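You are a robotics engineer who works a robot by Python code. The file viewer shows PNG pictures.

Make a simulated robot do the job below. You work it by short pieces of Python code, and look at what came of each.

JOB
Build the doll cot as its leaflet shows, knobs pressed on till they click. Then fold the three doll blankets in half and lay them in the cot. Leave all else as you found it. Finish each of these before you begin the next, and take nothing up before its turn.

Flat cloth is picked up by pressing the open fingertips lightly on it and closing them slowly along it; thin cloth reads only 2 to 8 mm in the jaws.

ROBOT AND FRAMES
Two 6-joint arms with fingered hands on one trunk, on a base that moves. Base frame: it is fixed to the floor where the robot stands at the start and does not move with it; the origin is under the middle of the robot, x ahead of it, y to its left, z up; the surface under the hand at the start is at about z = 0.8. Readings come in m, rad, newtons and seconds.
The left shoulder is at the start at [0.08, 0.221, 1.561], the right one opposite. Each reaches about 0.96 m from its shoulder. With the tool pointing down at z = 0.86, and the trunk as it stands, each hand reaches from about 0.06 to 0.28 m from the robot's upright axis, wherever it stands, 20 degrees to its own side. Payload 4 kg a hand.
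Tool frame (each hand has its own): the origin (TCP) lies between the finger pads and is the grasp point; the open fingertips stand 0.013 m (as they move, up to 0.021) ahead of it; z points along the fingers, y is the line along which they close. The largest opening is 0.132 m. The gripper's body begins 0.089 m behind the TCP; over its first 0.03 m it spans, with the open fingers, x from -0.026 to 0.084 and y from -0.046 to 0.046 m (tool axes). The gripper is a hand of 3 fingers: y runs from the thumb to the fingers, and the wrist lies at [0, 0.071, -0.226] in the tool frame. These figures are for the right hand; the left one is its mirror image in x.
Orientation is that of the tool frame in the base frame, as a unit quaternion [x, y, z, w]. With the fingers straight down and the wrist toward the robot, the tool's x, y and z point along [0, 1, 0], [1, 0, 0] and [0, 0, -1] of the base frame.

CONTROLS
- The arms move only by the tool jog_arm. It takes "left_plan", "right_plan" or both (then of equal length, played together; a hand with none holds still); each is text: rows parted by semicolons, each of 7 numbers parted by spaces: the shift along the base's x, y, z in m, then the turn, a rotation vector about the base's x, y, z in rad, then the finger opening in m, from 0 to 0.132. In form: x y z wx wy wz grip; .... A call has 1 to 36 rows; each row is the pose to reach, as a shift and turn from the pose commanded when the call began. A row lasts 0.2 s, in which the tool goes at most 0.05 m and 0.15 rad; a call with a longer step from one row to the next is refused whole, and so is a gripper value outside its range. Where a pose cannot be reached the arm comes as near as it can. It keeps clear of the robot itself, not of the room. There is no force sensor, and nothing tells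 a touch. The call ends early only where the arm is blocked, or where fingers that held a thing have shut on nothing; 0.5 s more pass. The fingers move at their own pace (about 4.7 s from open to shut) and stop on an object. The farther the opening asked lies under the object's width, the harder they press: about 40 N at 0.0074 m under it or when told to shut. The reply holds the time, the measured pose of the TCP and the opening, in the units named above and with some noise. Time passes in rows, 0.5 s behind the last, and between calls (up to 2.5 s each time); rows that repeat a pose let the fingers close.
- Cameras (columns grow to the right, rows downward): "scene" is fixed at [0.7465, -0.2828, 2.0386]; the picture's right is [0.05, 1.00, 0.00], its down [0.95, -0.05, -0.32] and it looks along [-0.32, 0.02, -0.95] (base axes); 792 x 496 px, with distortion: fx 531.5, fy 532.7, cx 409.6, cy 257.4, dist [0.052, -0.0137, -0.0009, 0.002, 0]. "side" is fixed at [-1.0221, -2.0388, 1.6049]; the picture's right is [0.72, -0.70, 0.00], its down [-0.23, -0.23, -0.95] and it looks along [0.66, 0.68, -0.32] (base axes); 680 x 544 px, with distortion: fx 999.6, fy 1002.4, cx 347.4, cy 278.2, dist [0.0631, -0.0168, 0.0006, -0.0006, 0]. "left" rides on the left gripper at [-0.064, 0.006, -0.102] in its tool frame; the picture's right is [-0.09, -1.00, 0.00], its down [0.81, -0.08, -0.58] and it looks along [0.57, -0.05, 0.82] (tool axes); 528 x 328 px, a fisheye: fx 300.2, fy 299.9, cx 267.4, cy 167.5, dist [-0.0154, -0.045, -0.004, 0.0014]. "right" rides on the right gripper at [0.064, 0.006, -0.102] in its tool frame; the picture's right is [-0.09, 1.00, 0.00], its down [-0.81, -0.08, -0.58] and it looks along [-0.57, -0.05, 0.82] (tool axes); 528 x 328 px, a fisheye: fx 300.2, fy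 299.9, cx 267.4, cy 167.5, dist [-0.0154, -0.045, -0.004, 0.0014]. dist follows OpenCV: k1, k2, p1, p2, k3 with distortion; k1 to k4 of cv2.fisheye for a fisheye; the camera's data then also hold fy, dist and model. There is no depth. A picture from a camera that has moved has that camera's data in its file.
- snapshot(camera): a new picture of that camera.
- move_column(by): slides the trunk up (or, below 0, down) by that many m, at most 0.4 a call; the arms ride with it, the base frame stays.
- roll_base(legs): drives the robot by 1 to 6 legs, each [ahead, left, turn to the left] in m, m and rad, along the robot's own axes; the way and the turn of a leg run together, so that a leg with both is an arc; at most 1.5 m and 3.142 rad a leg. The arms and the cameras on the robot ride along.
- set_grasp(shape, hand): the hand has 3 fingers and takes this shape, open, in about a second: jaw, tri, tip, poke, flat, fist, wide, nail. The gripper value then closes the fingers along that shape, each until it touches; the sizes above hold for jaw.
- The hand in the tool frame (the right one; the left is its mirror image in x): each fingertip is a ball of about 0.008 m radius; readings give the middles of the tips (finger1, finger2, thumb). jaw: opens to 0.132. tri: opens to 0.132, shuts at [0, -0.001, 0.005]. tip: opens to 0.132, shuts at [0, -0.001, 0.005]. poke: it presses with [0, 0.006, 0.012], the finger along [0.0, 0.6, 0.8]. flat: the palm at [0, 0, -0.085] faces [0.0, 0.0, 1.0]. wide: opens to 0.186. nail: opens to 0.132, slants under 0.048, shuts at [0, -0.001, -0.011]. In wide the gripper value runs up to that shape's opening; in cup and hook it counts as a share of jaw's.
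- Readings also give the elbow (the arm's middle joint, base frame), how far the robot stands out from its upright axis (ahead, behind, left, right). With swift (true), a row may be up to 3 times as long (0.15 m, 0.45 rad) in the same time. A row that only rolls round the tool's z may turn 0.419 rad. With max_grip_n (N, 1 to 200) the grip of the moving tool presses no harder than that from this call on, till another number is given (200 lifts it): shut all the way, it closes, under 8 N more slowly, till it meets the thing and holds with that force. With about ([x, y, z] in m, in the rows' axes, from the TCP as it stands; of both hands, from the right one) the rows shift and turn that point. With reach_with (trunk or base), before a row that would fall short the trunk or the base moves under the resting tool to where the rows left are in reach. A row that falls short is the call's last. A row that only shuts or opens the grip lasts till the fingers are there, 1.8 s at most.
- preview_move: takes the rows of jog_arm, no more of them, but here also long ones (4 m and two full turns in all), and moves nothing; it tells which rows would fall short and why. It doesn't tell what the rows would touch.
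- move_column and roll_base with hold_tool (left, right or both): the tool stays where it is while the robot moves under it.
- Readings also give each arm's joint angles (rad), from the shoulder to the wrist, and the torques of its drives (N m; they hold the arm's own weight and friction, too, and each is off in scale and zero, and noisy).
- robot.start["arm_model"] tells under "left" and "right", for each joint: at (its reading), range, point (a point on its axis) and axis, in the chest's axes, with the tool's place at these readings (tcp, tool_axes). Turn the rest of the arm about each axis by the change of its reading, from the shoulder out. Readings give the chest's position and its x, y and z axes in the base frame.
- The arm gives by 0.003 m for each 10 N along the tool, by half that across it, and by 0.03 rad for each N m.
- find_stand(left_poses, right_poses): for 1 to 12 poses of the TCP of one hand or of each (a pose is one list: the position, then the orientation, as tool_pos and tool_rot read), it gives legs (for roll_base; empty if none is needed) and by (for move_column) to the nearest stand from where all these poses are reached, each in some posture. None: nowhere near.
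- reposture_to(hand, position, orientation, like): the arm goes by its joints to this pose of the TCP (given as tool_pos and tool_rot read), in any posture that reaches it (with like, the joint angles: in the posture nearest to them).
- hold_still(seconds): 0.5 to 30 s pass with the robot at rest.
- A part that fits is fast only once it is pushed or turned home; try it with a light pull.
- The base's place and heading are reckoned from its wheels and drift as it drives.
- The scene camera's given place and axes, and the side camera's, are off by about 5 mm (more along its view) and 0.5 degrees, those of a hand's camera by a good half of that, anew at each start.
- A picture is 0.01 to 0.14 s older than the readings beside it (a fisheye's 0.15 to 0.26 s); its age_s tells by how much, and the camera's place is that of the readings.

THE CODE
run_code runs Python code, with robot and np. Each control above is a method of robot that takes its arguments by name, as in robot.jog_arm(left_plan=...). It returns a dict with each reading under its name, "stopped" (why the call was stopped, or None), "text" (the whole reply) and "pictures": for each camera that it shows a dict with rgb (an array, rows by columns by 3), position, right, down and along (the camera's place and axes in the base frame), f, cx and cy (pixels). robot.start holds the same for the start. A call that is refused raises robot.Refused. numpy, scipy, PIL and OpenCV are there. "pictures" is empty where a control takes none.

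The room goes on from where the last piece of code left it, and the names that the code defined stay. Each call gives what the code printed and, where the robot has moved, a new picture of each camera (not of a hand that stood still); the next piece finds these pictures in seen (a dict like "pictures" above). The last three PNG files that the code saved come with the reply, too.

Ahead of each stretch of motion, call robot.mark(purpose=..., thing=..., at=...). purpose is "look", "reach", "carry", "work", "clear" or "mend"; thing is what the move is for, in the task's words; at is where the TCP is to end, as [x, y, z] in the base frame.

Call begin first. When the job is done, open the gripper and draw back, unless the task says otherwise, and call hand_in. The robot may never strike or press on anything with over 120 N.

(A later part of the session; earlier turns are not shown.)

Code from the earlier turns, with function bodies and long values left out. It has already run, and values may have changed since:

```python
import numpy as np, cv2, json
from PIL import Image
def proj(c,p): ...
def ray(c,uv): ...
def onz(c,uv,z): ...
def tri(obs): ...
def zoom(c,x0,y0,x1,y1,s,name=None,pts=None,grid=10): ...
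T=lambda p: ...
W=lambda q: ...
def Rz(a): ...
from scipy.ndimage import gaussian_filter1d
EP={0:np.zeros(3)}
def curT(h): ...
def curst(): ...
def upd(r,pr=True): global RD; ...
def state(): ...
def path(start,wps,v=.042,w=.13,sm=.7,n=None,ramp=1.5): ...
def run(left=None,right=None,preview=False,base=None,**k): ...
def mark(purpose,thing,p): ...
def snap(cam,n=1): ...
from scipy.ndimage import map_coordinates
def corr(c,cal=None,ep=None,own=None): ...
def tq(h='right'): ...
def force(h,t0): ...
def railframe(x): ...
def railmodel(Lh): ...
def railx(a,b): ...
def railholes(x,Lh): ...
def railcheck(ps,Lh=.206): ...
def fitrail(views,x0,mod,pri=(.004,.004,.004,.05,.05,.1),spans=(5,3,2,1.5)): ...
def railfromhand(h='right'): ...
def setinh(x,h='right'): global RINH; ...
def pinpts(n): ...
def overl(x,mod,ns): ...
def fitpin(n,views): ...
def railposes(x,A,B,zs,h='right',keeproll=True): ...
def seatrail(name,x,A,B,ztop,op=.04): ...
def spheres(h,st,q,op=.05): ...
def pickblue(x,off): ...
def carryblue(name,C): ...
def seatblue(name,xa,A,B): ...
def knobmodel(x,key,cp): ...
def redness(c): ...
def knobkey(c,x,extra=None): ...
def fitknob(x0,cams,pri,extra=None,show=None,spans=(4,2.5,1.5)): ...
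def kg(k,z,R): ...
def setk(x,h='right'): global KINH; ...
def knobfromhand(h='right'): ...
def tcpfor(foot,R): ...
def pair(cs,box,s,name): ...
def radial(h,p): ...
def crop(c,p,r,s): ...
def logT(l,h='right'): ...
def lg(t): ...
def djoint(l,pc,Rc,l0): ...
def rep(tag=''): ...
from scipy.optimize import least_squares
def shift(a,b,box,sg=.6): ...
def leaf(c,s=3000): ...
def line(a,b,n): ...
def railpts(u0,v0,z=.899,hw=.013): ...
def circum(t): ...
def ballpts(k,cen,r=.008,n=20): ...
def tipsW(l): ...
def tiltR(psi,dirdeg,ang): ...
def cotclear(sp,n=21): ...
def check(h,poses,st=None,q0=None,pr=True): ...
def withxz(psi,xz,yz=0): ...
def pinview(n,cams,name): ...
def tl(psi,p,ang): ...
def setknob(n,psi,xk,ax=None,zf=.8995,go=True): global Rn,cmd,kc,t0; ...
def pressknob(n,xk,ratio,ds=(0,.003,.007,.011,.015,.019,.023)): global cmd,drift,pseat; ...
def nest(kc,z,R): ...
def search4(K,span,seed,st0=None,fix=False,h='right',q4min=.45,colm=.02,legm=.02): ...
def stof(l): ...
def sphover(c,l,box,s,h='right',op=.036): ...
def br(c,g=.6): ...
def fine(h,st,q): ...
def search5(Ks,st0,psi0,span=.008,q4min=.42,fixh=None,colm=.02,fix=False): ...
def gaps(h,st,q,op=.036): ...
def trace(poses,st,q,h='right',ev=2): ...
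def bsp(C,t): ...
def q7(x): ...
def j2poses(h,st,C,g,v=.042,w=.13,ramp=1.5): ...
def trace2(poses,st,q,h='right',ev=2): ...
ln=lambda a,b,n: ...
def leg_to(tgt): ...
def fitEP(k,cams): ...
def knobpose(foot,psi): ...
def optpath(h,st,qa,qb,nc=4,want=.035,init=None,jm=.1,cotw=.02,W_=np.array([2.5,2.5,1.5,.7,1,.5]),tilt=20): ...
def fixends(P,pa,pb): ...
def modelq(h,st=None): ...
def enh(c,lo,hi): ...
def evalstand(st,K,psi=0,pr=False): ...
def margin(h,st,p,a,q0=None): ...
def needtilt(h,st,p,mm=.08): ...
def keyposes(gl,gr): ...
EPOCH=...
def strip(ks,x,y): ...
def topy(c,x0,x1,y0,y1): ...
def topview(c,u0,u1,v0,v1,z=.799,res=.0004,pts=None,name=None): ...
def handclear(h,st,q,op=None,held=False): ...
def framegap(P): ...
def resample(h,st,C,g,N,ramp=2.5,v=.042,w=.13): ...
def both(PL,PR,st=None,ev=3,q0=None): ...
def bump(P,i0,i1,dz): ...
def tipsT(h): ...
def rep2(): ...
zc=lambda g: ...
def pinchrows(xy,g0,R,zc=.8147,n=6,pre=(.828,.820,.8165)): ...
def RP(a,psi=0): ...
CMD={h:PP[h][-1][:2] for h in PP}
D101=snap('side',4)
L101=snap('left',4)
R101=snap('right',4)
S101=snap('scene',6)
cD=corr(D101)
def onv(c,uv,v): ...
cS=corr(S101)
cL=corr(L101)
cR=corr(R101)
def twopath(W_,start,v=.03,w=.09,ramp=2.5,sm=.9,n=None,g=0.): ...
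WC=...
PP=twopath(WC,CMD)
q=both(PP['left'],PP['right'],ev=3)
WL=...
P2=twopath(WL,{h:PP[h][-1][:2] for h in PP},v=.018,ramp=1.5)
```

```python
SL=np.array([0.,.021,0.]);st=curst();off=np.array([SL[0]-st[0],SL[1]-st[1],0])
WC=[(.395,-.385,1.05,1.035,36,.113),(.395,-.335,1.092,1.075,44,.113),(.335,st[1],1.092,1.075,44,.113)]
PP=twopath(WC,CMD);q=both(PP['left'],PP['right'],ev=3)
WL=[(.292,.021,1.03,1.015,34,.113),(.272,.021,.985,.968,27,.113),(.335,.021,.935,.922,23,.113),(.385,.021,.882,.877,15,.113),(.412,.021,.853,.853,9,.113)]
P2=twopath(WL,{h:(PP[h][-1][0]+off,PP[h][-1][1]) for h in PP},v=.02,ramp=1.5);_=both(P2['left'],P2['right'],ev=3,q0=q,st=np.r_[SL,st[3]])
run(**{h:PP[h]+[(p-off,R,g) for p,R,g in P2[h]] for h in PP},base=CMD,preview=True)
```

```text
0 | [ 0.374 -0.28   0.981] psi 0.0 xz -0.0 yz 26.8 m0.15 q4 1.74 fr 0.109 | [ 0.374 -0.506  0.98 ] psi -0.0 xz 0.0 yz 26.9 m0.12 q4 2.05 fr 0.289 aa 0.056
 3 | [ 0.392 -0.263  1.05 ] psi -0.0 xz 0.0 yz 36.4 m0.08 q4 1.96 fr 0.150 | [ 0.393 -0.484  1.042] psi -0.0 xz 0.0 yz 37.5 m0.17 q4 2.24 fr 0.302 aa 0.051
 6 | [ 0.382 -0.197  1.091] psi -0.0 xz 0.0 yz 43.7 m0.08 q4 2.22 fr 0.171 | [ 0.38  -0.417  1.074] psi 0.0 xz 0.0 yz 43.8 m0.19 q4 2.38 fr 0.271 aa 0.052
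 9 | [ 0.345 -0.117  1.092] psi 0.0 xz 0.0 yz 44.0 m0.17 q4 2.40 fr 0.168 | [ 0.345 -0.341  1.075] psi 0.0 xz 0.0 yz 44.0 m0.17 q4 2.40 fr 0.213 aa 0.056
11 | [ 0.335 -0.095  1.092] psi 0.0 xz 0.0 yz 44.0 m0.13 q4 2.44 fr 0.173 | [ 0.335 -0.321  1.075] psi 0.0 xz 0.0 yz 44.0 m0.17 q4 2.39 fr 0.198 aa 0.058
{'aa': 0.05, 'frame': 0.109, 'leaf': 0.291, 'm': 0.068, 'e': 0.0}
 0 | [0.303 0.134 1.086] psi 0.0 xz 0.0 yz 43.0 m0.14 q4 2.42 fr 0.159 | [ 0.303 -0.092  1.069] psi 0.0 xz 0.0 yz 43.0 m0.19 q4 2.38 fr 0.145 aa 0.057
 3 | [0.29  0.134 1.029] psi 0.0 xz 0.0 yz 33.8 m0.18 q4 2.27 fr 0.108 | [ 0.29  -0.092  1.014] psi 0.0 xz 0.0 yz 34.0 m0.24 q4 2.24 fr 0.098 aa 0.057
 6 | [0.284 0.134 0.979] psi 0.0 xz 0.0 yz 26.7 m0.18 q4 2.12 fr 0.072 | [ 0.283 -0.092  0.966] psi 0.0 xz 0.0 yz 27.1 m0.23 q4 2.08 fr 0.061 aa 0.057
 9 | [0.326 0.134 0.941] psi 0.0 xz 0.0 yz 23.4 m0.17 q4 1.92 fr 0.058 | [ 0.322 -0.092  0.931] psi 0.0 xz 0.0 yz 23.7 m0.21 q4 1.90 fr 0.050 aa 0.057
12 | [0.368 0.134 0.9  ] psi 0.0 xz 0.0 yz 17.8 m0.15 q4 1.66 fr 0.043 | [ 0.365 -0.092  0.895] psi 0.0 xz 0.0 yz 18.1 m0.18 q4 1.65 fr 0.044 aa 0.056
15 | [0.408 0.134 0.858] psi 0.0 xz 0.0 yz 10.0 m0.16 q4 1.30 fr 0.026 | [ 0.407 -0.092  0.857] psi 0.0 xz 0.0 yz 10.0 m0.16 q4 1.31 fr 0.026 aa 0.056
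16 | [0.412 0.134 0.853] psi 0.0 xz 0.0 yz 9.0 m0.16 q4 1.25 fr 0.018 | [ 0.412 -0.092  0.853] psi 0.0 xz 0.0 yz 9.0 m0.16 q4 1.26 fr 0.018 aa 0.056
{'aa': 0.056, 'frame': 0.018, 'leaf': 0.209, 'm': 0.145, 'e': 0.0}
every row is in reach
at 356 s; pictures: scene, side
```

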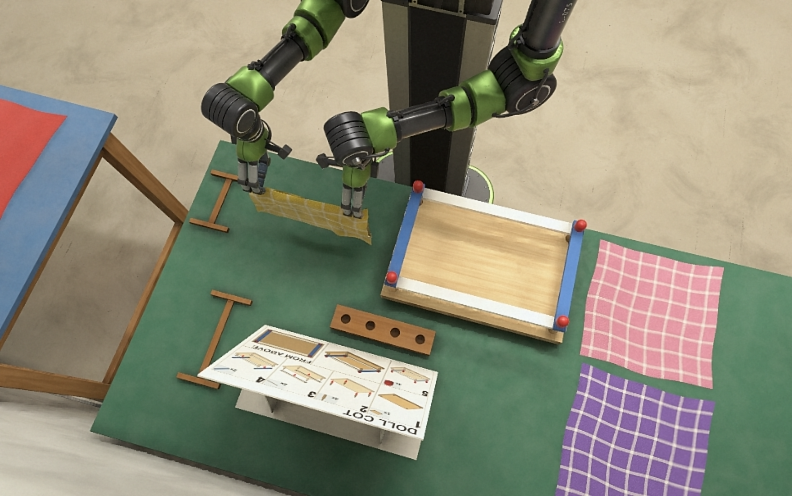

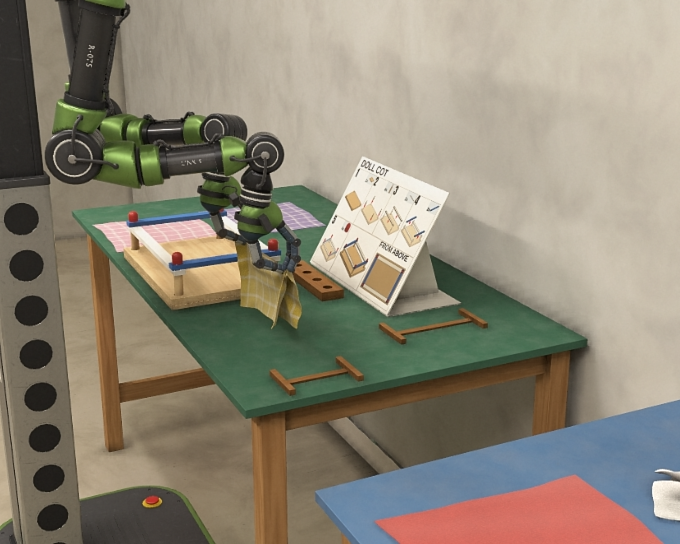

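```python
def vec2(C):
    (pl,Rl),(pr,Rr)=C['left'][:2],C['right'][:2]
    return np.array([(pl[0]+pr[0])/2,(pl[1]+pr[1])/2,pl[2],pr[2],np.degrees(np.arcsin((Rl[2,1]+Rr[2,1])/2)),(pl[1]-pr[1])/2,(pl[0]-pr[0])/2,np.degrees(np.arctan2(Rl[1,1],Rl[0,1]))])
def twopath(W_,start,v=.03,w=.09,ramp=2.5,sm=.9,g=0.):
    "W_: rows of (u, v middle, z left, z right, pitch, half distance[, half u difference, psi]); both hands move as one"
    K=np.array([vec2(start)]+[np.r_[x,np.zeros(8-len(x))] for x in W_]);d=np.diff(K,axis=0)
    s=np.r_[0,np.cumsum(np.maximum(np.maximum(np.linalg.norm(d[:,:3],axis=1)/v,np.radians(np.abs(d[:,4]))/w),1e-3))];ss=np.linspace(0,s[-1],400)
    X=np.stack([np.interp(ss,s,K[:,i]) for i in range(8)],1)
    if len(W_)>1: X=gaussian_filter1d(np.r_[2*X[0]-X[:0:-1],X,2*X[-1]-X[-2::-1]],min(sm/s[-1]*400,90),axis=0)[399:799]
    N=int(np.ceil(s[-1]+ramp));t=np.arange(N)+.5;vel=np.minimum(1,np.minimum(t,N-t)/ramp);u=np.cumsum(vel)/vel.sum()*s[-1]
    Y=np.stack([np.interp(u,ss,X[:,i]) for i in range(8)],1);Y[-1]=K[-1]
    return {h:[(np.array([x[0]+sg*x[6],x[1]+sg*x[5],x[zi]]),RP(x[4],x[7]),g) for x in Y] for h,sg,zi in(('left',1,2),('right',-1,3))}
PP=twopath(WC,CMD);q=both(PP['left'],PP['right'],ev=0)
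mark('carry','yellow doll blanket',[.412,-.092,.853])
r=run(**PP,base=CMD);CMD={h:PP[h][-1][:2] for h in PP}
if not r.get('stopped'):
    r=upd(robot.roll_base(legs=[leg_to(SL)]));EPOCH+=1;EP[EPOCH]=np.array(EP[EPOCH-1]).copy()
```

```text
{'aa': 0.056, 'frame': 0.109, 'leaf': 0.291, 'm': 0.068, 'e': 0.0}
t 359.3 stand [ 0.0295 -0.2071 -0.0029  1.5781]
  left [ 0.335  -0.0952  1.0922] psi 0.4 xz -0.2 yz 44.0 op 0.0 q [-0.735 -0.593  2.443 -0.045 -1.796  0.73 ]
  right [ 0.3354 -0.3209  1.075 ] psi 0.1 xz -0.1 yz 44.2 op 0.0079 q [-0.733 -0.6    2.395 -0.051 -1.74   0.721]
t 361.7 stand [-0.0012  0.0215 -0.0036  1.5781]
  left [0.3045 0.1324 1.0921] psi 0.3 xz -0.3 yz 44.0 op 0.0 q [-0.735 -0.593  2.443 -0.045 -1.796  0.73 ]
  right [ 0.305  -0.0934  1.0754] psi 0.0 xz -0.1 yz 44.3 op 0.0079 q [-0.733 -0.6    2.395 -0.051 -1.74   0.721]
at 362 s; pictures: scene, right, left, side
```

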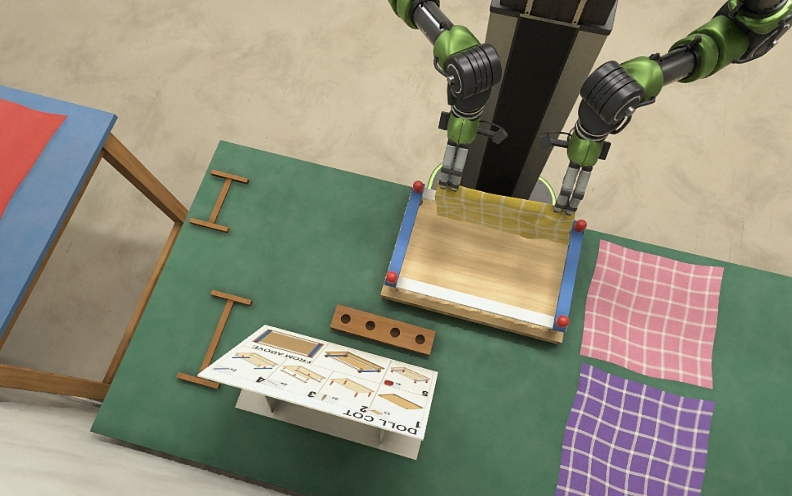

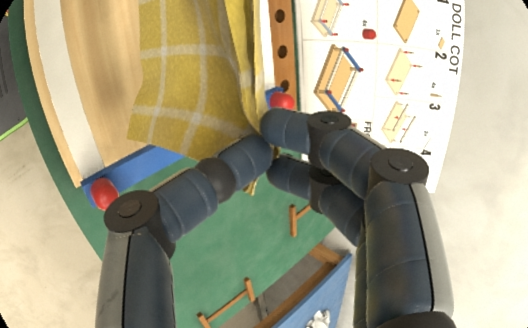

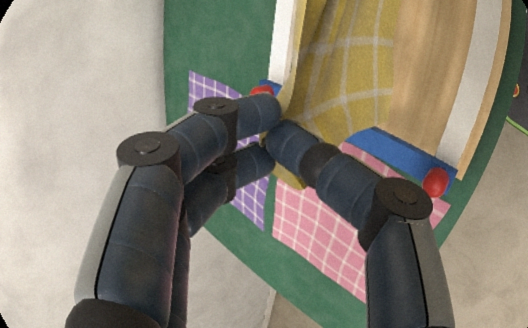

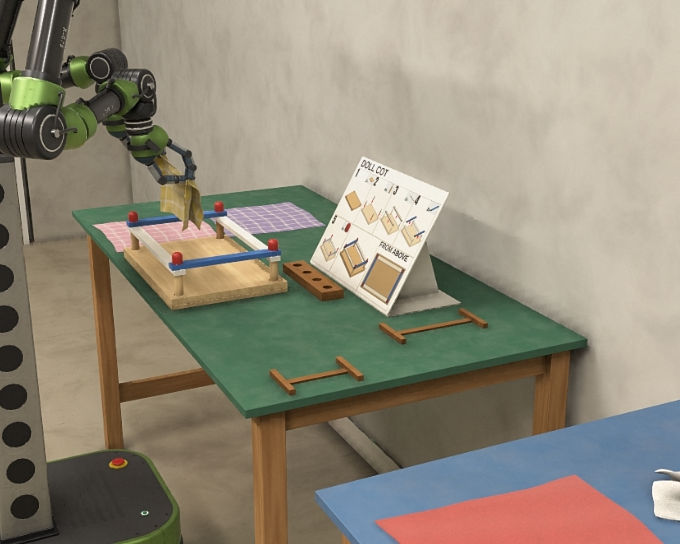

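```python
R102=snap('right',5);L102=snap('left',5);S102=snap('scene',5);D102=snap('side',5)
KN={'H1':np.array([.2496,-.1700,.8995]),'H2':np.array([.4796,-.1707,.8995]),'H3':np.array([.2492,.2113,.8995]),'H4':np.array([.4789,.2103,.8995])}
def knobcal(obs,show=None,apply=True):
    "obs: (knob, picture); fits the base's drift from the knobs' outlines"
    A=[];B=[];ims=[]
    for n,c in obs:
        cc=corr(c);m=proj(cc,W(KN[n]+[0,0,.012]));rd=redness(c);x0,y0=(m-16).round().astype(int).clip(0);w=(rd[y0:y0+33,x0:x0+33]>70)
        x=np.r_[W(KN[n]),0,0]
        x=fitknob(x,[c],np.array([.01,.01,.0001,.0003,.0003]),spans=(6,3,1.5),show='t.png');ims.append(Image.open('t.png').copy());A.append(x[:2]);B.append(W(KN[n])[:2]);print(n,c['name'],(T(x[:3])-KN[n]).round(4))
    A=np.array(A);B=np.array(B);cen=A.mean(0)
    f=lambda y:np.r_[((A-cen)@Rz(y[2])[:2,:2].T+cen+y[:2]-B).ravel()/.001,y[2]/.005];y=least_squares(f,np.zeros(3)).x;print('drift',y.round(4),f(y).round(1))
    if apply:
        e=EP[EPOCH];R2=Rz(y[2])[:2,:2];EP[EPOCH]=np.r_[R2@(e[:2]-cen)+cen+y[:2],e[2]+y[2]]
    if show:
        o=Image.new('RGB',(400*len(ims),400))
        for i,im in enumerate(ims): o.paste(im.resize((400,400)),(400*i,0))
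        o.save(show)
knobcal([('H1',R102),('H2',R102),('H3',L102),('H4',L102)],show='a.png',apply=False)
zoom(corr(D102),120,140,300,310,6,'b.png')
```

```text
fit [ 0.1854 -0.2392  0.8995 -0.      0.    ] sd [0.0002 0.0003 0.0001 0.0003 0.0003] med res 0.61 37
H1 right [ 0.0008  0.     -0.    ]
fit [ 0.3996 -0.3062  0.8995  0.      0.    ] sd [0.0002 0.0003 0.0001 0.0003 0.0003] med res 0.81 43
H2 right [-0.0048  0.0035 -0.    ]
fit [ 0.3032  0.1191  0.8995 -0.     -0.    ] sd [0.0001 0.0001 0.0001 0.0003 0.0003] med res 0.27 59
H3 left [ 0.0022 -0.004  -0.    ]
fit [ 0.5221  0.0464  0.8995 -0.     -0.    ] sd [0.0003 0.0001 0.0001 0.0003 0.0003] med res 0.16 34
H4 left [ 0.0031 -0.0043  0.    ]
drift [0.0001 0.0012 0.0058] [ 1.7  0.  -2.1  6.4 -0.4 -3.6  0.8 -2.8  1.2]
at 362 s; pictures: t.png, a.png, b.png
```

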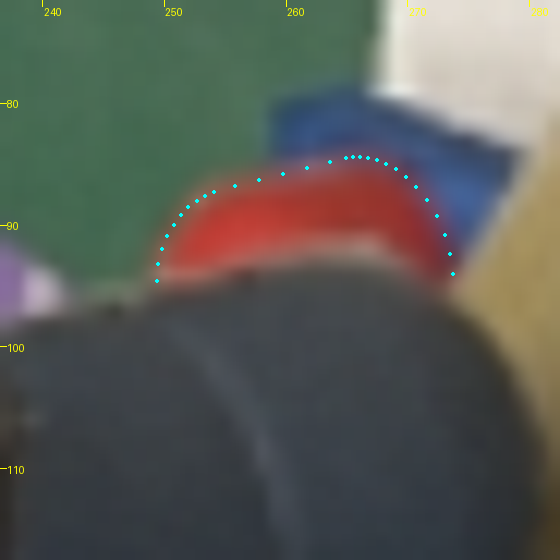

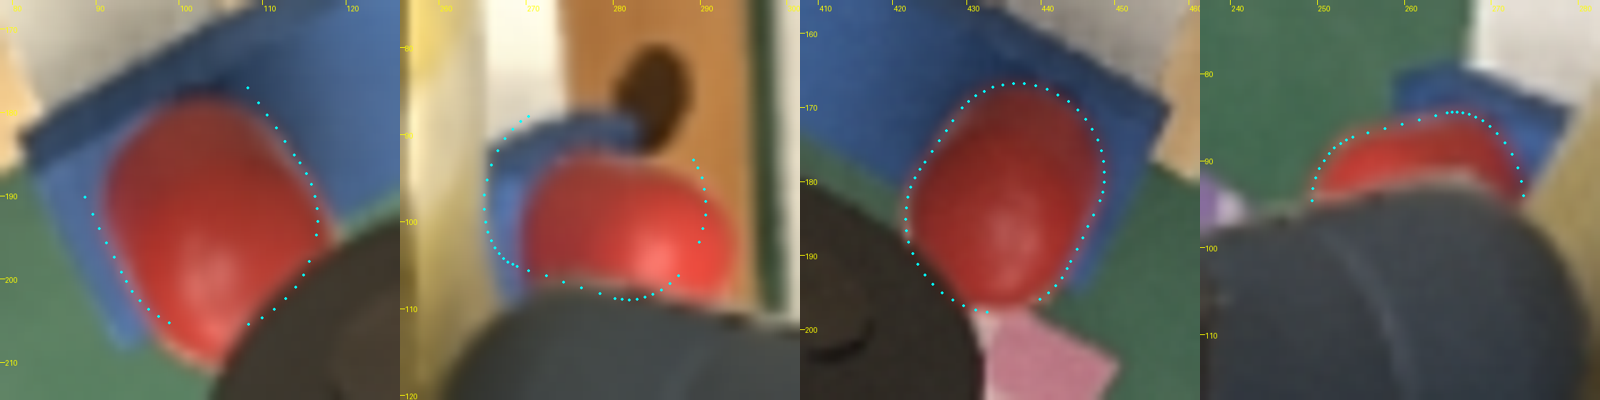

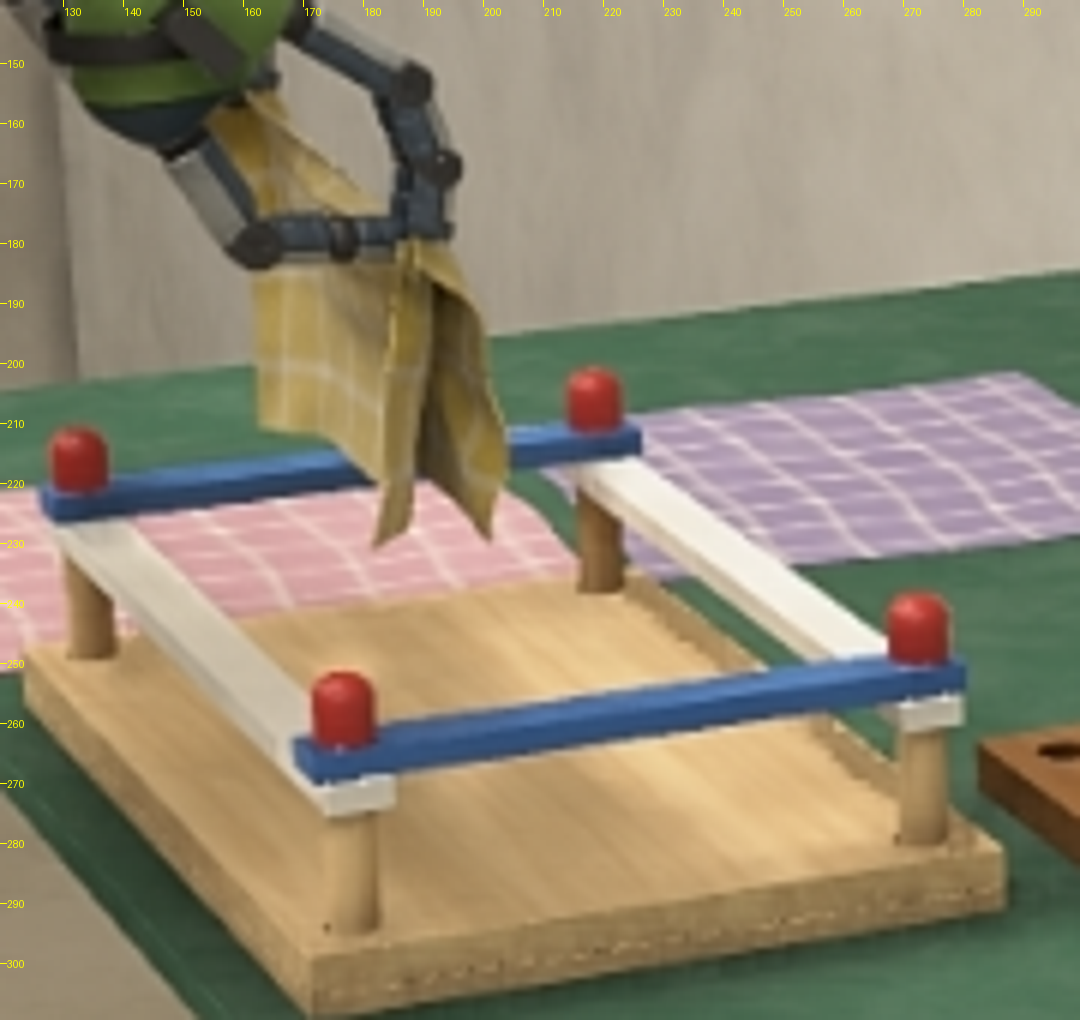

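```python
def knobcal(obs,show=None,apply=True,d0=(0,0)):
    A=[];B=[];ims=[]
    for n,c in obs:
        cc=corr(c);rd=redness(c);best=None
        for du in np.arange(-.012,.0121,.001):
            for dv in np.arange(-.012,.0121,.001):
                x=np.r_[W(KN[n]+[du,dv,0]),0,0];E=proj(cc,knobmodel(x,None,cc['position'])[0]);m=E.mean(0);nn=(E-m)/np.linalg.norm(E-m,axis=1)[:,None]
                f=lambda Q:np.clip(map_coordinates(rd,[Q[:,1],Q[:,0]],order=1,mode='nearest'),0,110)
                sc=(f(E-nn*1.5)-f(E+nn*1.5)).sum()
                if best is None or sc>best[0]: best=(sc,x)
        x=fitknob(best[1],[c],np.array([.002,.002,.0001,.0003,.0003]),spans=(2,1.5),show='/tmp/t.png');ims.append(Image.open('/tmp/t.png').copy());A.append(x[:2]);B.append(W(KN[n])[:2]);print(n,c['name'],(T(x[:3])-KN[n]).round(4))
    A=np.array(A);B=np.array(B);cen=A.mean(0)
    f=lambda y:np.r_[((A-cen)@Rz(y[2])[:2,:2].T+cen+y[:2]-B).ravel()/.001,y[2]/.005];y=least_squares(f,np.zeros(3)).x;print('drift',y.round(4),f(y).round(1))
    if apply:
        e=EP[EPOCH];R2=Rz(y[2])[:2,:2];EP[EPOCH]=np.r_[R2@(e[:2]-cen)+cen+y[:2],e[2]+y[2]]
    if show:
        o=Image.new('RGB',(400*len(ims),400))
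        for i,im in enumerate(ims): o.paste(im.resize((400,400)),(400*i,0))
        o.save(show)
knobcal([('H1',R102),('H2',R102),('H3',L102),('H4',L102)],show='a.png');state()
cD=corr(D102);cS=corr(S102);cL=corr(L102);cR=corr(R102)
print('near-right',T(tri([(cD,(181.7,231)),(cR,(128,138))])[0]),'far-right',onv(cD,(201,230),-.12),'near-left',onv(cD,(162.5,211),.16))
print('near edge',T(onz(cL,[[392,120],[393,60],[388,10]],.935)).round(3),T(onz(cR,[[138,100],[140,50],[138,10]],.95)).round(3))
print('far edge',T(onz(cS,[[438,214],[480,225],[530,237],[570,245]],.94)).round(3))
```

```text
fit [ 0.1839 -0.2451  0.8995 -0.      0.    ] sd [0.0001 0.0001 0.0001 0.0003 0.0003] med res 0.19 52
H1 right [ 0.0012 -0.0059  0.    ]
fit [ 0.4028 -0.3159  0.8995 -0.      0.    ] sd [0.0002 0.0002 0.0001 0.0003 0.0003] med res 0.3 40
H2 right [ 0.0013 -0.0047 -0.    ]
fit [ 0.3032  0.1191  0.8995 -0.     -0.    ] sd [0.0001 0.0001 0.0001 0.0003 0.0003] med res 0.26 59
H3 left [ 0.0022 -0.004  -0.    ]
fit [ 0.5221  0.0464  0.8995 -0.     -0.    ] sd [0.0003 0.0001 0.0001 0.0003 0.0003] med res 0.15 34
H4 left [ 0.0031 -0.0043  0.    ]
drift [-0.0004  0.0051  0.0017] [-0.8 -1.2 -0.3  0.3  0.1  0.5  1.   0.4  0.3]
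t 361.7 stand [-0.0031  0.0257 -0.0019  1.5781]
  left [0.3024 0.1371 1.0921] psi 0.4 xz -0.3 yz 44.0 op 0.0 q [-0.735 -0.593  2.443 -0.045 -1.796  0.73 ]
  right [ 0.3032 -0.0887  1.0754] psi 0.1 xz -0.1 yz 44.3 op 0.0079 q [-0.733 -0.6    2.395 -0.051 -1.74   0.721]
near-right [ 0.2806 -0.1128  0.9532] far-right [ 0.3243 -0.12    0.952 ] near-left [0.3133 0.16   0.9294]
near edge [[0.304 0.165 0.935]
 [0.317 0.115 0.935]
 [0.33  0.075 0.935]] [[ 0.297 -0.09   0.95 ]
 [ 0.307 -0.056  0.95 ]
 [ 0.311 -0.027  0.95 ]]
far edge [[ 0.319 -0.106  0.94 ]
 [ 0.32  -0.009  0.94 ]
 [ 0.32   0.104  0.94 ]
 [ 0.316  0.191  0.94 ]]
at 362 s; pictures: t.png, a.png
```

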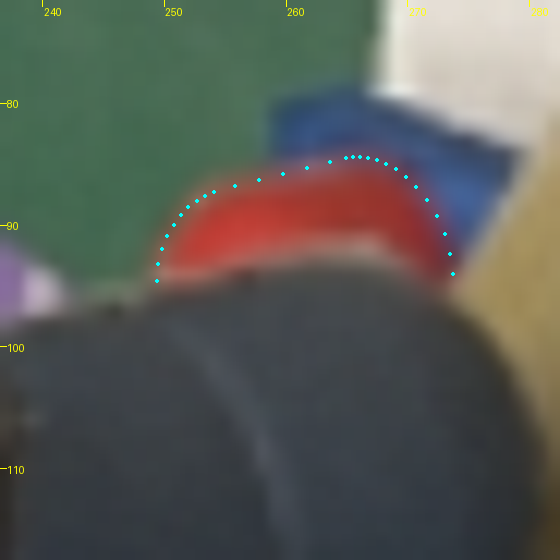

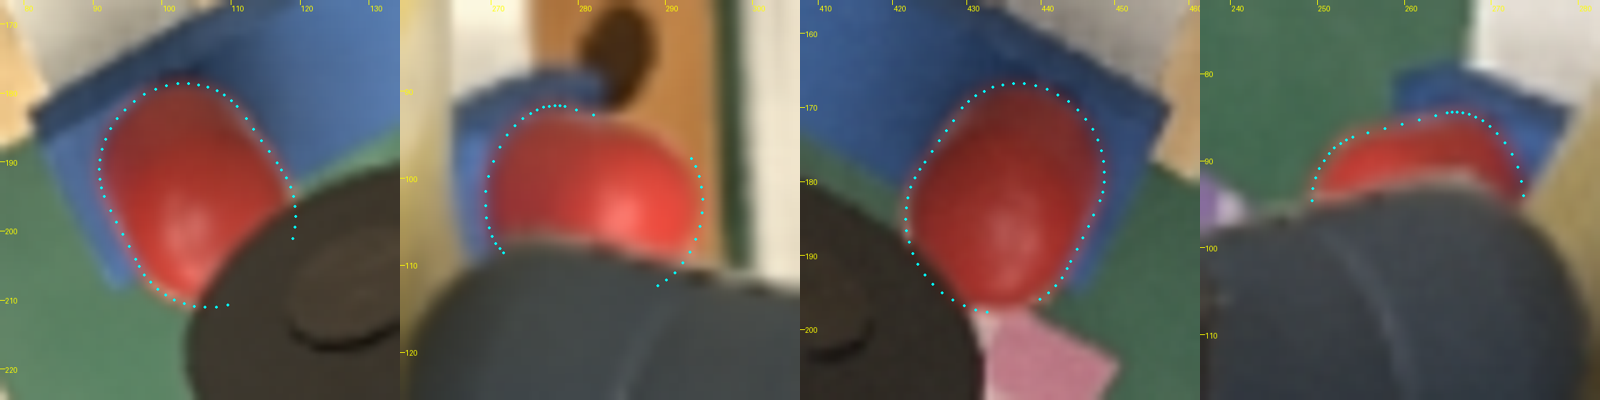

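```python
CMD={h:curT(h) for h in('left','right')}
WL=[(.284,.012,1.03,1.012,33,.113),(.258,.012,.985,.963,26,.113),(.335,.012,.932,.918,22,.113),(.385,.012,.882,.876,15,.113),(.412,.012,.853,.853,9,.113)]
PP=twopath(WL,CMD,v=.016,w=.06,ramp=2);_=both(PP['left'],PP['right'],ev=2)
run(**PP,base=CMD,preview=True)
```

```text
0 | [0.301 0.136 1.088] psi 0.4 xz 0.0 yz 43.5 m0.14 q4 2.42 fr 0.161 | [ 0.302 -0.089  1.072] psi 0.4 xz 0.0 yz 43.5 m0.18 q4 2.39 fr 0.149 aa 0.057
 2 | [0.294 0.131 1.063] psi 0.2 xz 0.0 yz 39.0 m0.18 q4 2.36 fr 0.139 | [ 0.294 -0.094  1.046] psi 0.2 xz 0.0 yz 39.0 m0.24 q4 2.33 fr 0.123 aa 0.057
 4 | [0.284 0.127 1.035] psi 0.1 xz 0.0 yz 33.9 m0.17 q4 2.28 fr 0.116 | [ 0.285 -0.099  1.017] psi 0.1 xz 0.0 yz 33.9 m0.24 q4 2.26 fr 0.094 aa 0.058
 6 | [0.271 0.125 1.008] psi 0.0 xz 0.0 yz 29.5 m0.17 q4 2.21 fr 0.095 | [ 0.271 -0.101  0.988] psi 0.0 xz 0.0 yz 29.5 m0.24 q4 2.18 fr 0.070 aa 0.058
 8 | [0.267 0.125 0.984] psi 0.0 xz 0.0 yz 26.1 m0.17 q4 2.14 fr 0.078 | [ 0.267 -0.101  0.963] psi 0.0 xz 0.0 yz 26.1 m0.24 q4 2.10 fr 0.053 aa 0.058
10 | [0.287 0.125 0.965] psi 0.0 xz 0.0 yz 24.5 m0.16 q4 2.05 fr 0.062 | [ 0.287 -0.101  0.946] psi 0.0 xz 0.0 yz 24.5 m0.22 q4 2.01 fr 0.044 aa 0.058
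12 | [0.312 0.125 0.948] psi 0.0 xz 0.0 yz 23.2 m0.16 q4 1.95 fr 0.058 | [ 0.312 -0.101  0.931] psi 0.0 xz 0.0 yz 23.2 m0.20 q4 1.92 fr 0.045 aa 0.057
14 | [0.337 0.125 0.929] psi 0.0 xz 0.0 yz 21.5 m0.16 q4 1.83 fr 0.058 | [ 0.337 -0.101  0.916] psi 0.0 xz 0.0 yz 21.5 m0.19 q4 1.81 fr 0.038 aa 0.057
16 | [0.359 0.125 0.908] psi 0.0 xz 0.0 yz 18.7 m0.16 q4 1.70 fr 0.052 | [ 0.359 -0.101  0.898] psi 0.0 xz 0.0 yz 18.7 m0.18 q4 1.69 fr 0.035 aa 0.057
18 | [0.38  0.125 0.886] psi 0.0 xz 0.0 yz 15.5 m0.16 q4 1.54 fr 0.052 | [ 0.38  -0.101  0.88 ] psi 0.0 xz 0.0 yz 15.5 m0.17 q4 1.54 fr 0.035 aa 0.056
20 | [0.402 0.125 0.864] psi 0.0 xz 0.0 yz 11.3 m0.16 q4 1.35 fr 0.034 | [ 0.402 -0.101  0.862] psi 0.0 xz 0.0 yz 11.3 m0.16 q4 1.36 fr 0.033 aa 0.056
22 | [0.412 0.125 0.853] psi 0.0 xz 0.0 yz 9.0 m0.17 q4 1.23 fr 0.018 | [ 0.412 -0.101  0.853] psi 0.0 xz 0.0 yz 9.0 m0.16 q4 1.26 fr 0.018 aa 0.056
{'aa': 0.056, 'frame': 0.018, 'leaf': 0.209, 'm': 0.142, 'e': 0.0}
every row is in reach
at 362 s; pictures: scene, side
```

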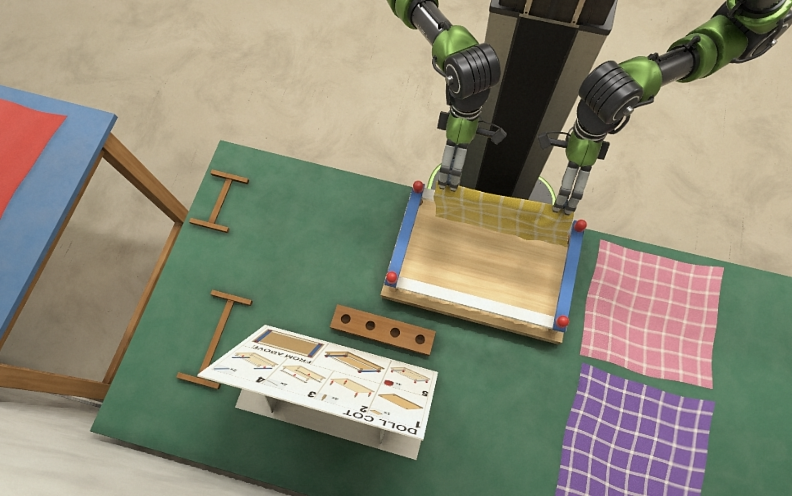

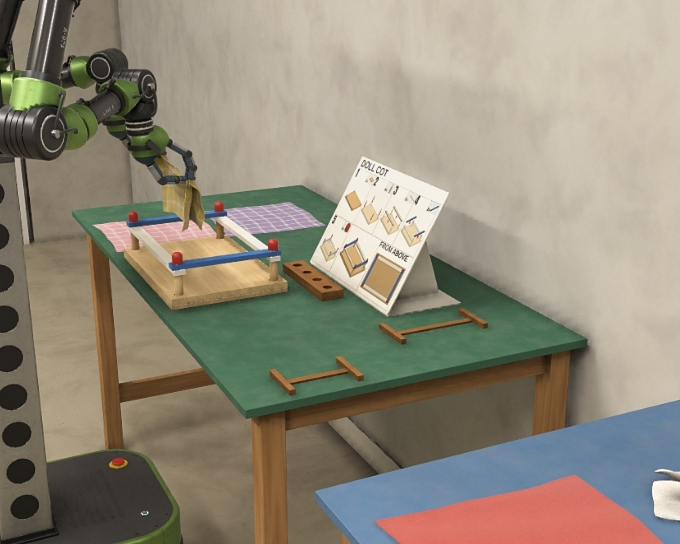

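```python
T0={h:tq(h) for h in PP}
run(**PP,base=CMD);CMD={h:PP[h][-1][:2] for h in PP};rep2()
D103=snap('side',5);S103=snap('scene',5);zoom(corr(D103),110,190,300,315,7,'a.png');topview(S103,.20,.52,-.21,.25,z=.828,res=.0004,name='b.png')
```

```text
t 367.2 stand [-0.0006  0.0228 -0.0019  1.5781]
  left [0.4125 0.1229 0.8535] psi -0.0 xz 0.1 yz 9.0 op 0.0 q [-0.316  0.072  1.258  0.166 -1.843  0.321]
  right [ 0.4128 -0.1028  0.8522] psi 0.1 xz 0.0 yz 8.9 op 0.0079 q [-0.255  0.054  1.274  0.133 -1.852  0.253]
left dev [ 0.0005 -0.0021  0.0005] F [ -0.7   0.2 -12.4] op 0.0 [[-0.0129, 0.0063, 0.0059], [0.0118, 0.0055, 0.0057], [-0.0005, -0.0056, 0.0042]]
right dev [ 0.0008 -0.0018 -0.0008] F [ -0.5  -0.6 -11.7] op 0.0079 [[0.0117, 0.0069, 0.0025], [-0.012, 0.0068, 0.0028], [0.0007, -0.0067, 0.0016]]
at 367 s; pictures: scene, right, left, side, a.png, b.png
```

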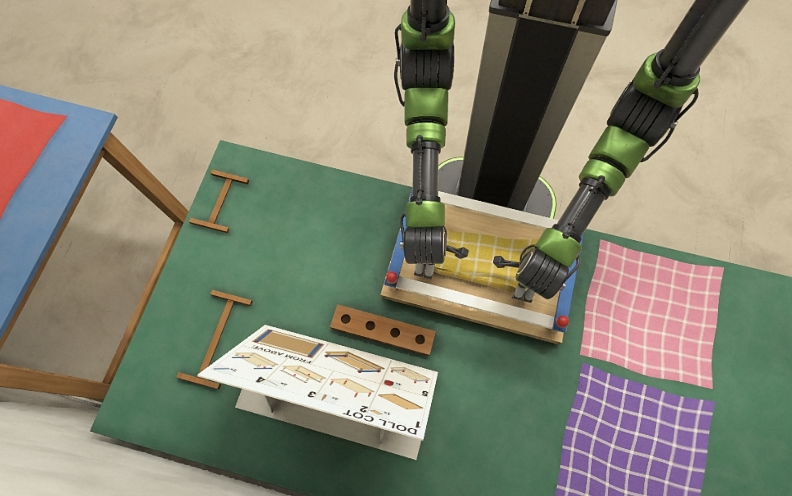

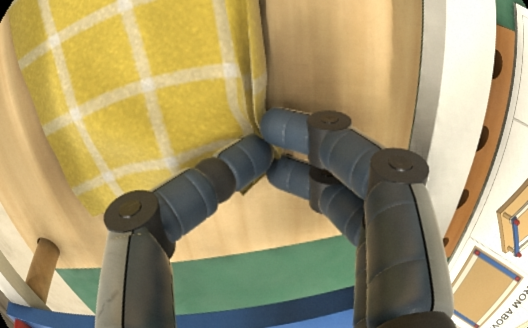

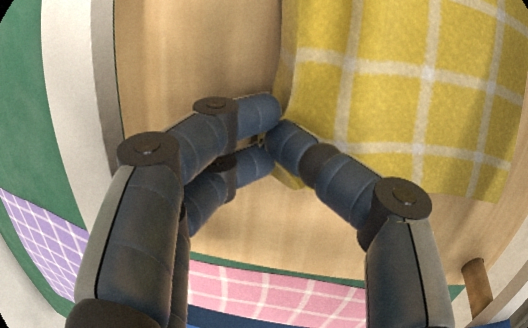

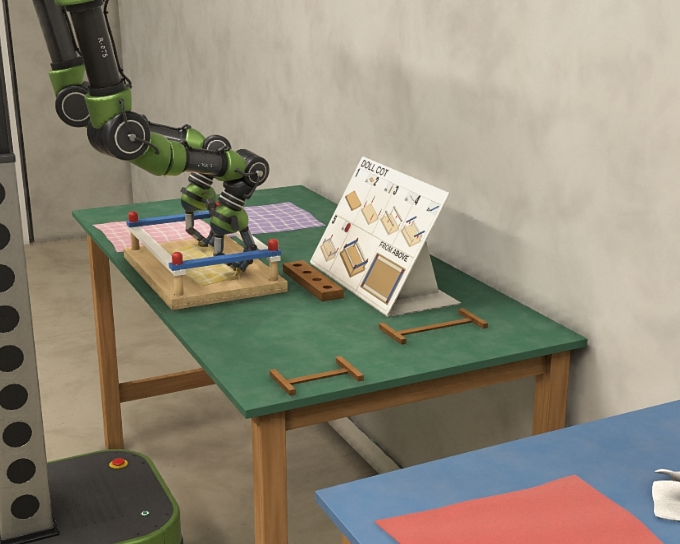

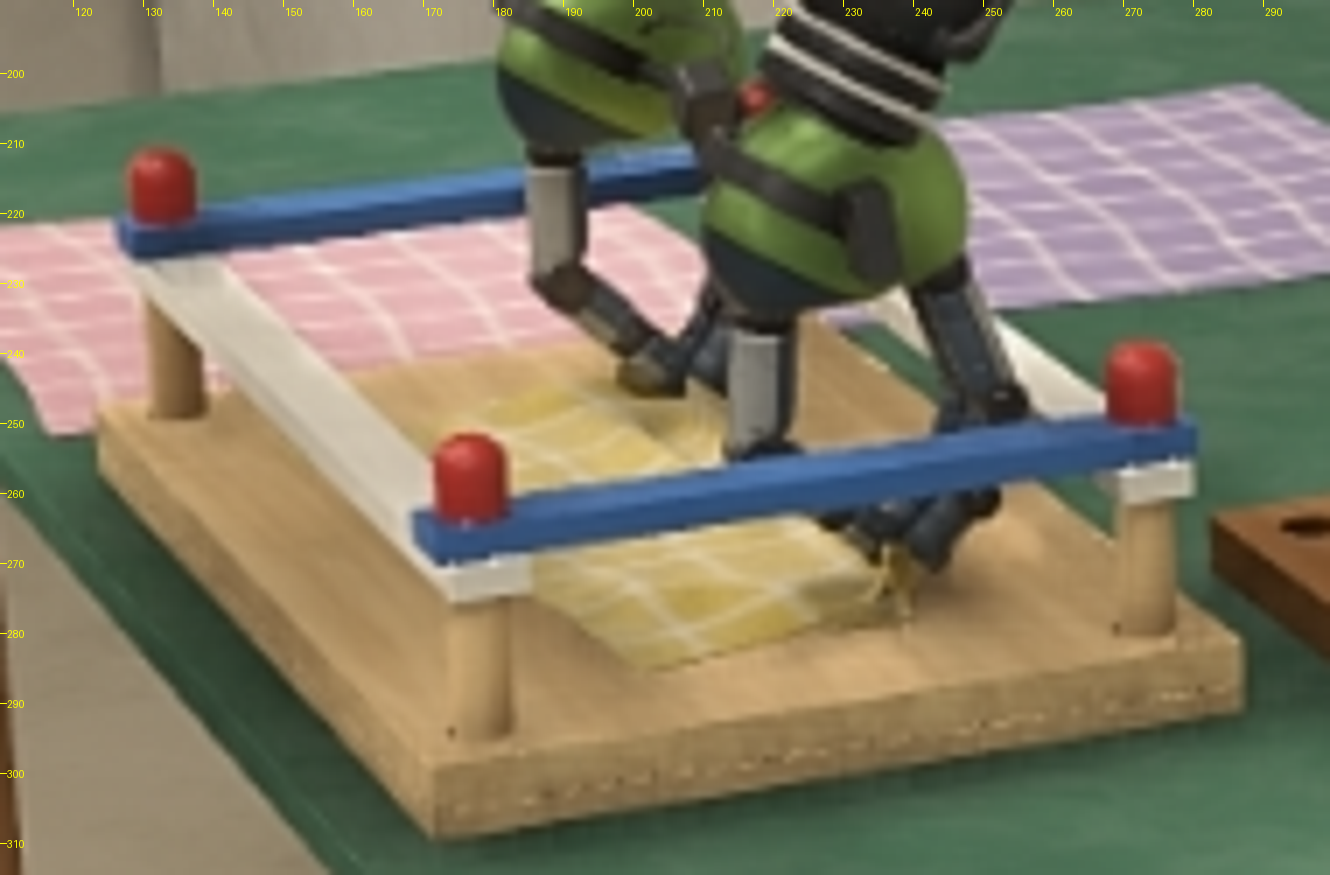

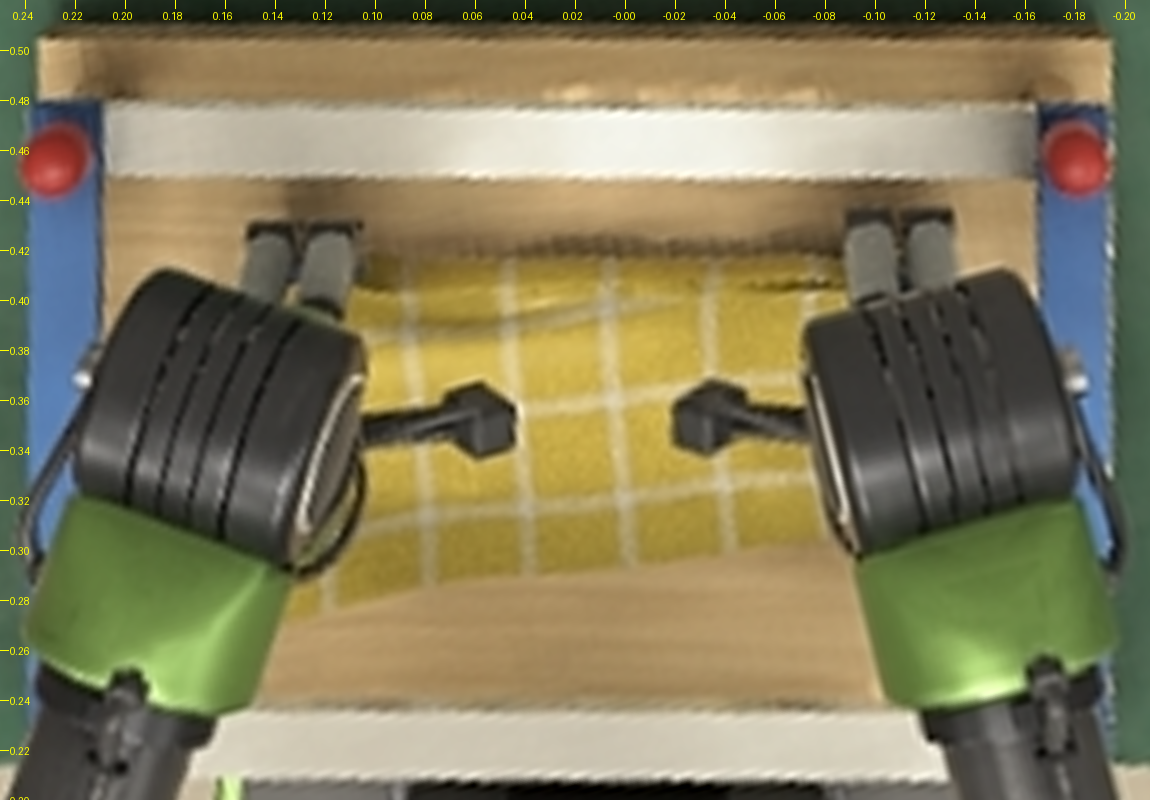

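```python
def release(CMD,zup=.95,g=.03,du=.004):
    x=vec2(CMD);PP={h:[(CMD[h][0],CMD[h][1],.018),(CMD[h][0]+[du,0,.004],RP(11),.020)] for h in CMD}
    up=twopath([(x[0],x[1],x[2]+.04,x[3]+.04,17,x[5]),(x[0]-.012,x[1],zup,zup,26,x[5])],{h:PP[h][-1][:2] for h in PP},v=.028,ramp=1.5,g=g)
    up={h:[(p,R,.020 if i<2 else gg) for i,(p,R,gg) in enumerate(P)] for h,P in up.items()}
    return {h:PP[h]+up[h] for h in PP}
PP=release(CMD);_=both(PP['left'],PP['right'],ev=1)
mark('clear','yellow doll blanket',PP['right'][-1][0])
run(**PP,base=CMD);CMD={h:PP[h][-1][:2] for h in PP}
D104=snap('side',5);S104=snap('scene',5);L104=snap('left',4);R104=snap('right',4);zoom(corr(D104),110,190,300,315,7,'a.png')
o=Image.new('RGB',(1150,800));o.paste(topview(L104,.20,.52,.02,.25,z=.829),(0,0));o.paste(topview(R104,.20,.52,-.21,.02,z=.829),(575,0));o.save('b.png')
```

```text
0 | [0.412 0.125 0.853] psi 0.0 xz 0.0 yz 9.0 m0.17 q4 1.24 fr 0.016 | [ 0.412 -0.101  0.853] psi 0.0 xz 0.0 yz 9.0 m0.16 q4 1.26 fr 0.016 aa 0.056
 1 | [0.416 0.125 0.857] psi 0.0 xz 0.0 yz 11.0 m0.18 q4 1.28 fr 0.014 | [ 0.416 -0.101  0.857] psi 0.0 xz 0.0 yz 11.0 m0.17 q4 1.30 fr 0.014 aa 0.056
 2 | [0.415 0.125 0.866] psi 0.0 xz 0.0 yz 12.4 m0.17 q4 1.34 fr 0.019 | [ 0.415 -0.101  0.866] psi 0.0 xz 0.0 yz 12.4 m0.17 q4 1.36 fr 0.019 aa 0.056
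 3 | [0.411 0.125 0.891] psi 0.0 xz 0.0 yz 16.6 m0.16 q4 1.50 fr 0.027 | [ 0.411 -0.101  0.891] psi 0.0 xz 0.0 yz 16.6 m0.15 q4 1.52 fr 0.027 aa 0.056
 4 | [0.407 0.125 0.916] psi 0.0 xz 0.0 yz 20.7 m0.15 q4 1.64 fr 0.039 | [ 0.407 -0.101  0.916] psi 0.0 xz 0.0 yz 20.7 m0.15 q4 1.66 fr 0.039 aa 0.056
 5 | [0.402 0.125 0.942] psi 0.0 xz 0.0 yz 24.7 m0.15 q4 1.77 fr 0.063 | [ 0.402 -0.101  0.942] psi 0.0 xz 0.0 yz 24.7 m0.15 q4 1.79 fr 0.054 aa 0.056
 6 | [0.4   0.125 0.95 ] psi 0.0 xz 0.0 yz 26.0 m0.16 q4 1.81 fr 0.071 | [ 0.4   -0.101  0.95 ] psi 0.0 xz 0.0 yz 26.0 m0.15 q4 1.83 fr 0.058 aa 0.056
{'aa': 0.056, 'frame': 0.014, 'leaf': 0.2, 'm': 0.148, 'e': 0.0}
t 370.5 stand [-0.001   0.0228 -0.0019  1.5781]
  left [0.4005 0.1231 0.9495] psi 0.1 xz -0.0 yz 25.8 op 0.0286 q [-0.394 -0.187  1.813  0.099 -1.854  0.414]
  right [ 0.4003 -0.1029  0.9498] psi -0.1 xz 0.2 yz 25.8 op 0.0286 q [-0.319 -0.209  1.834  0.084 -1.859  0.332]
at 370 s; pictures: scene, right, left, side, a.png, b.png
```

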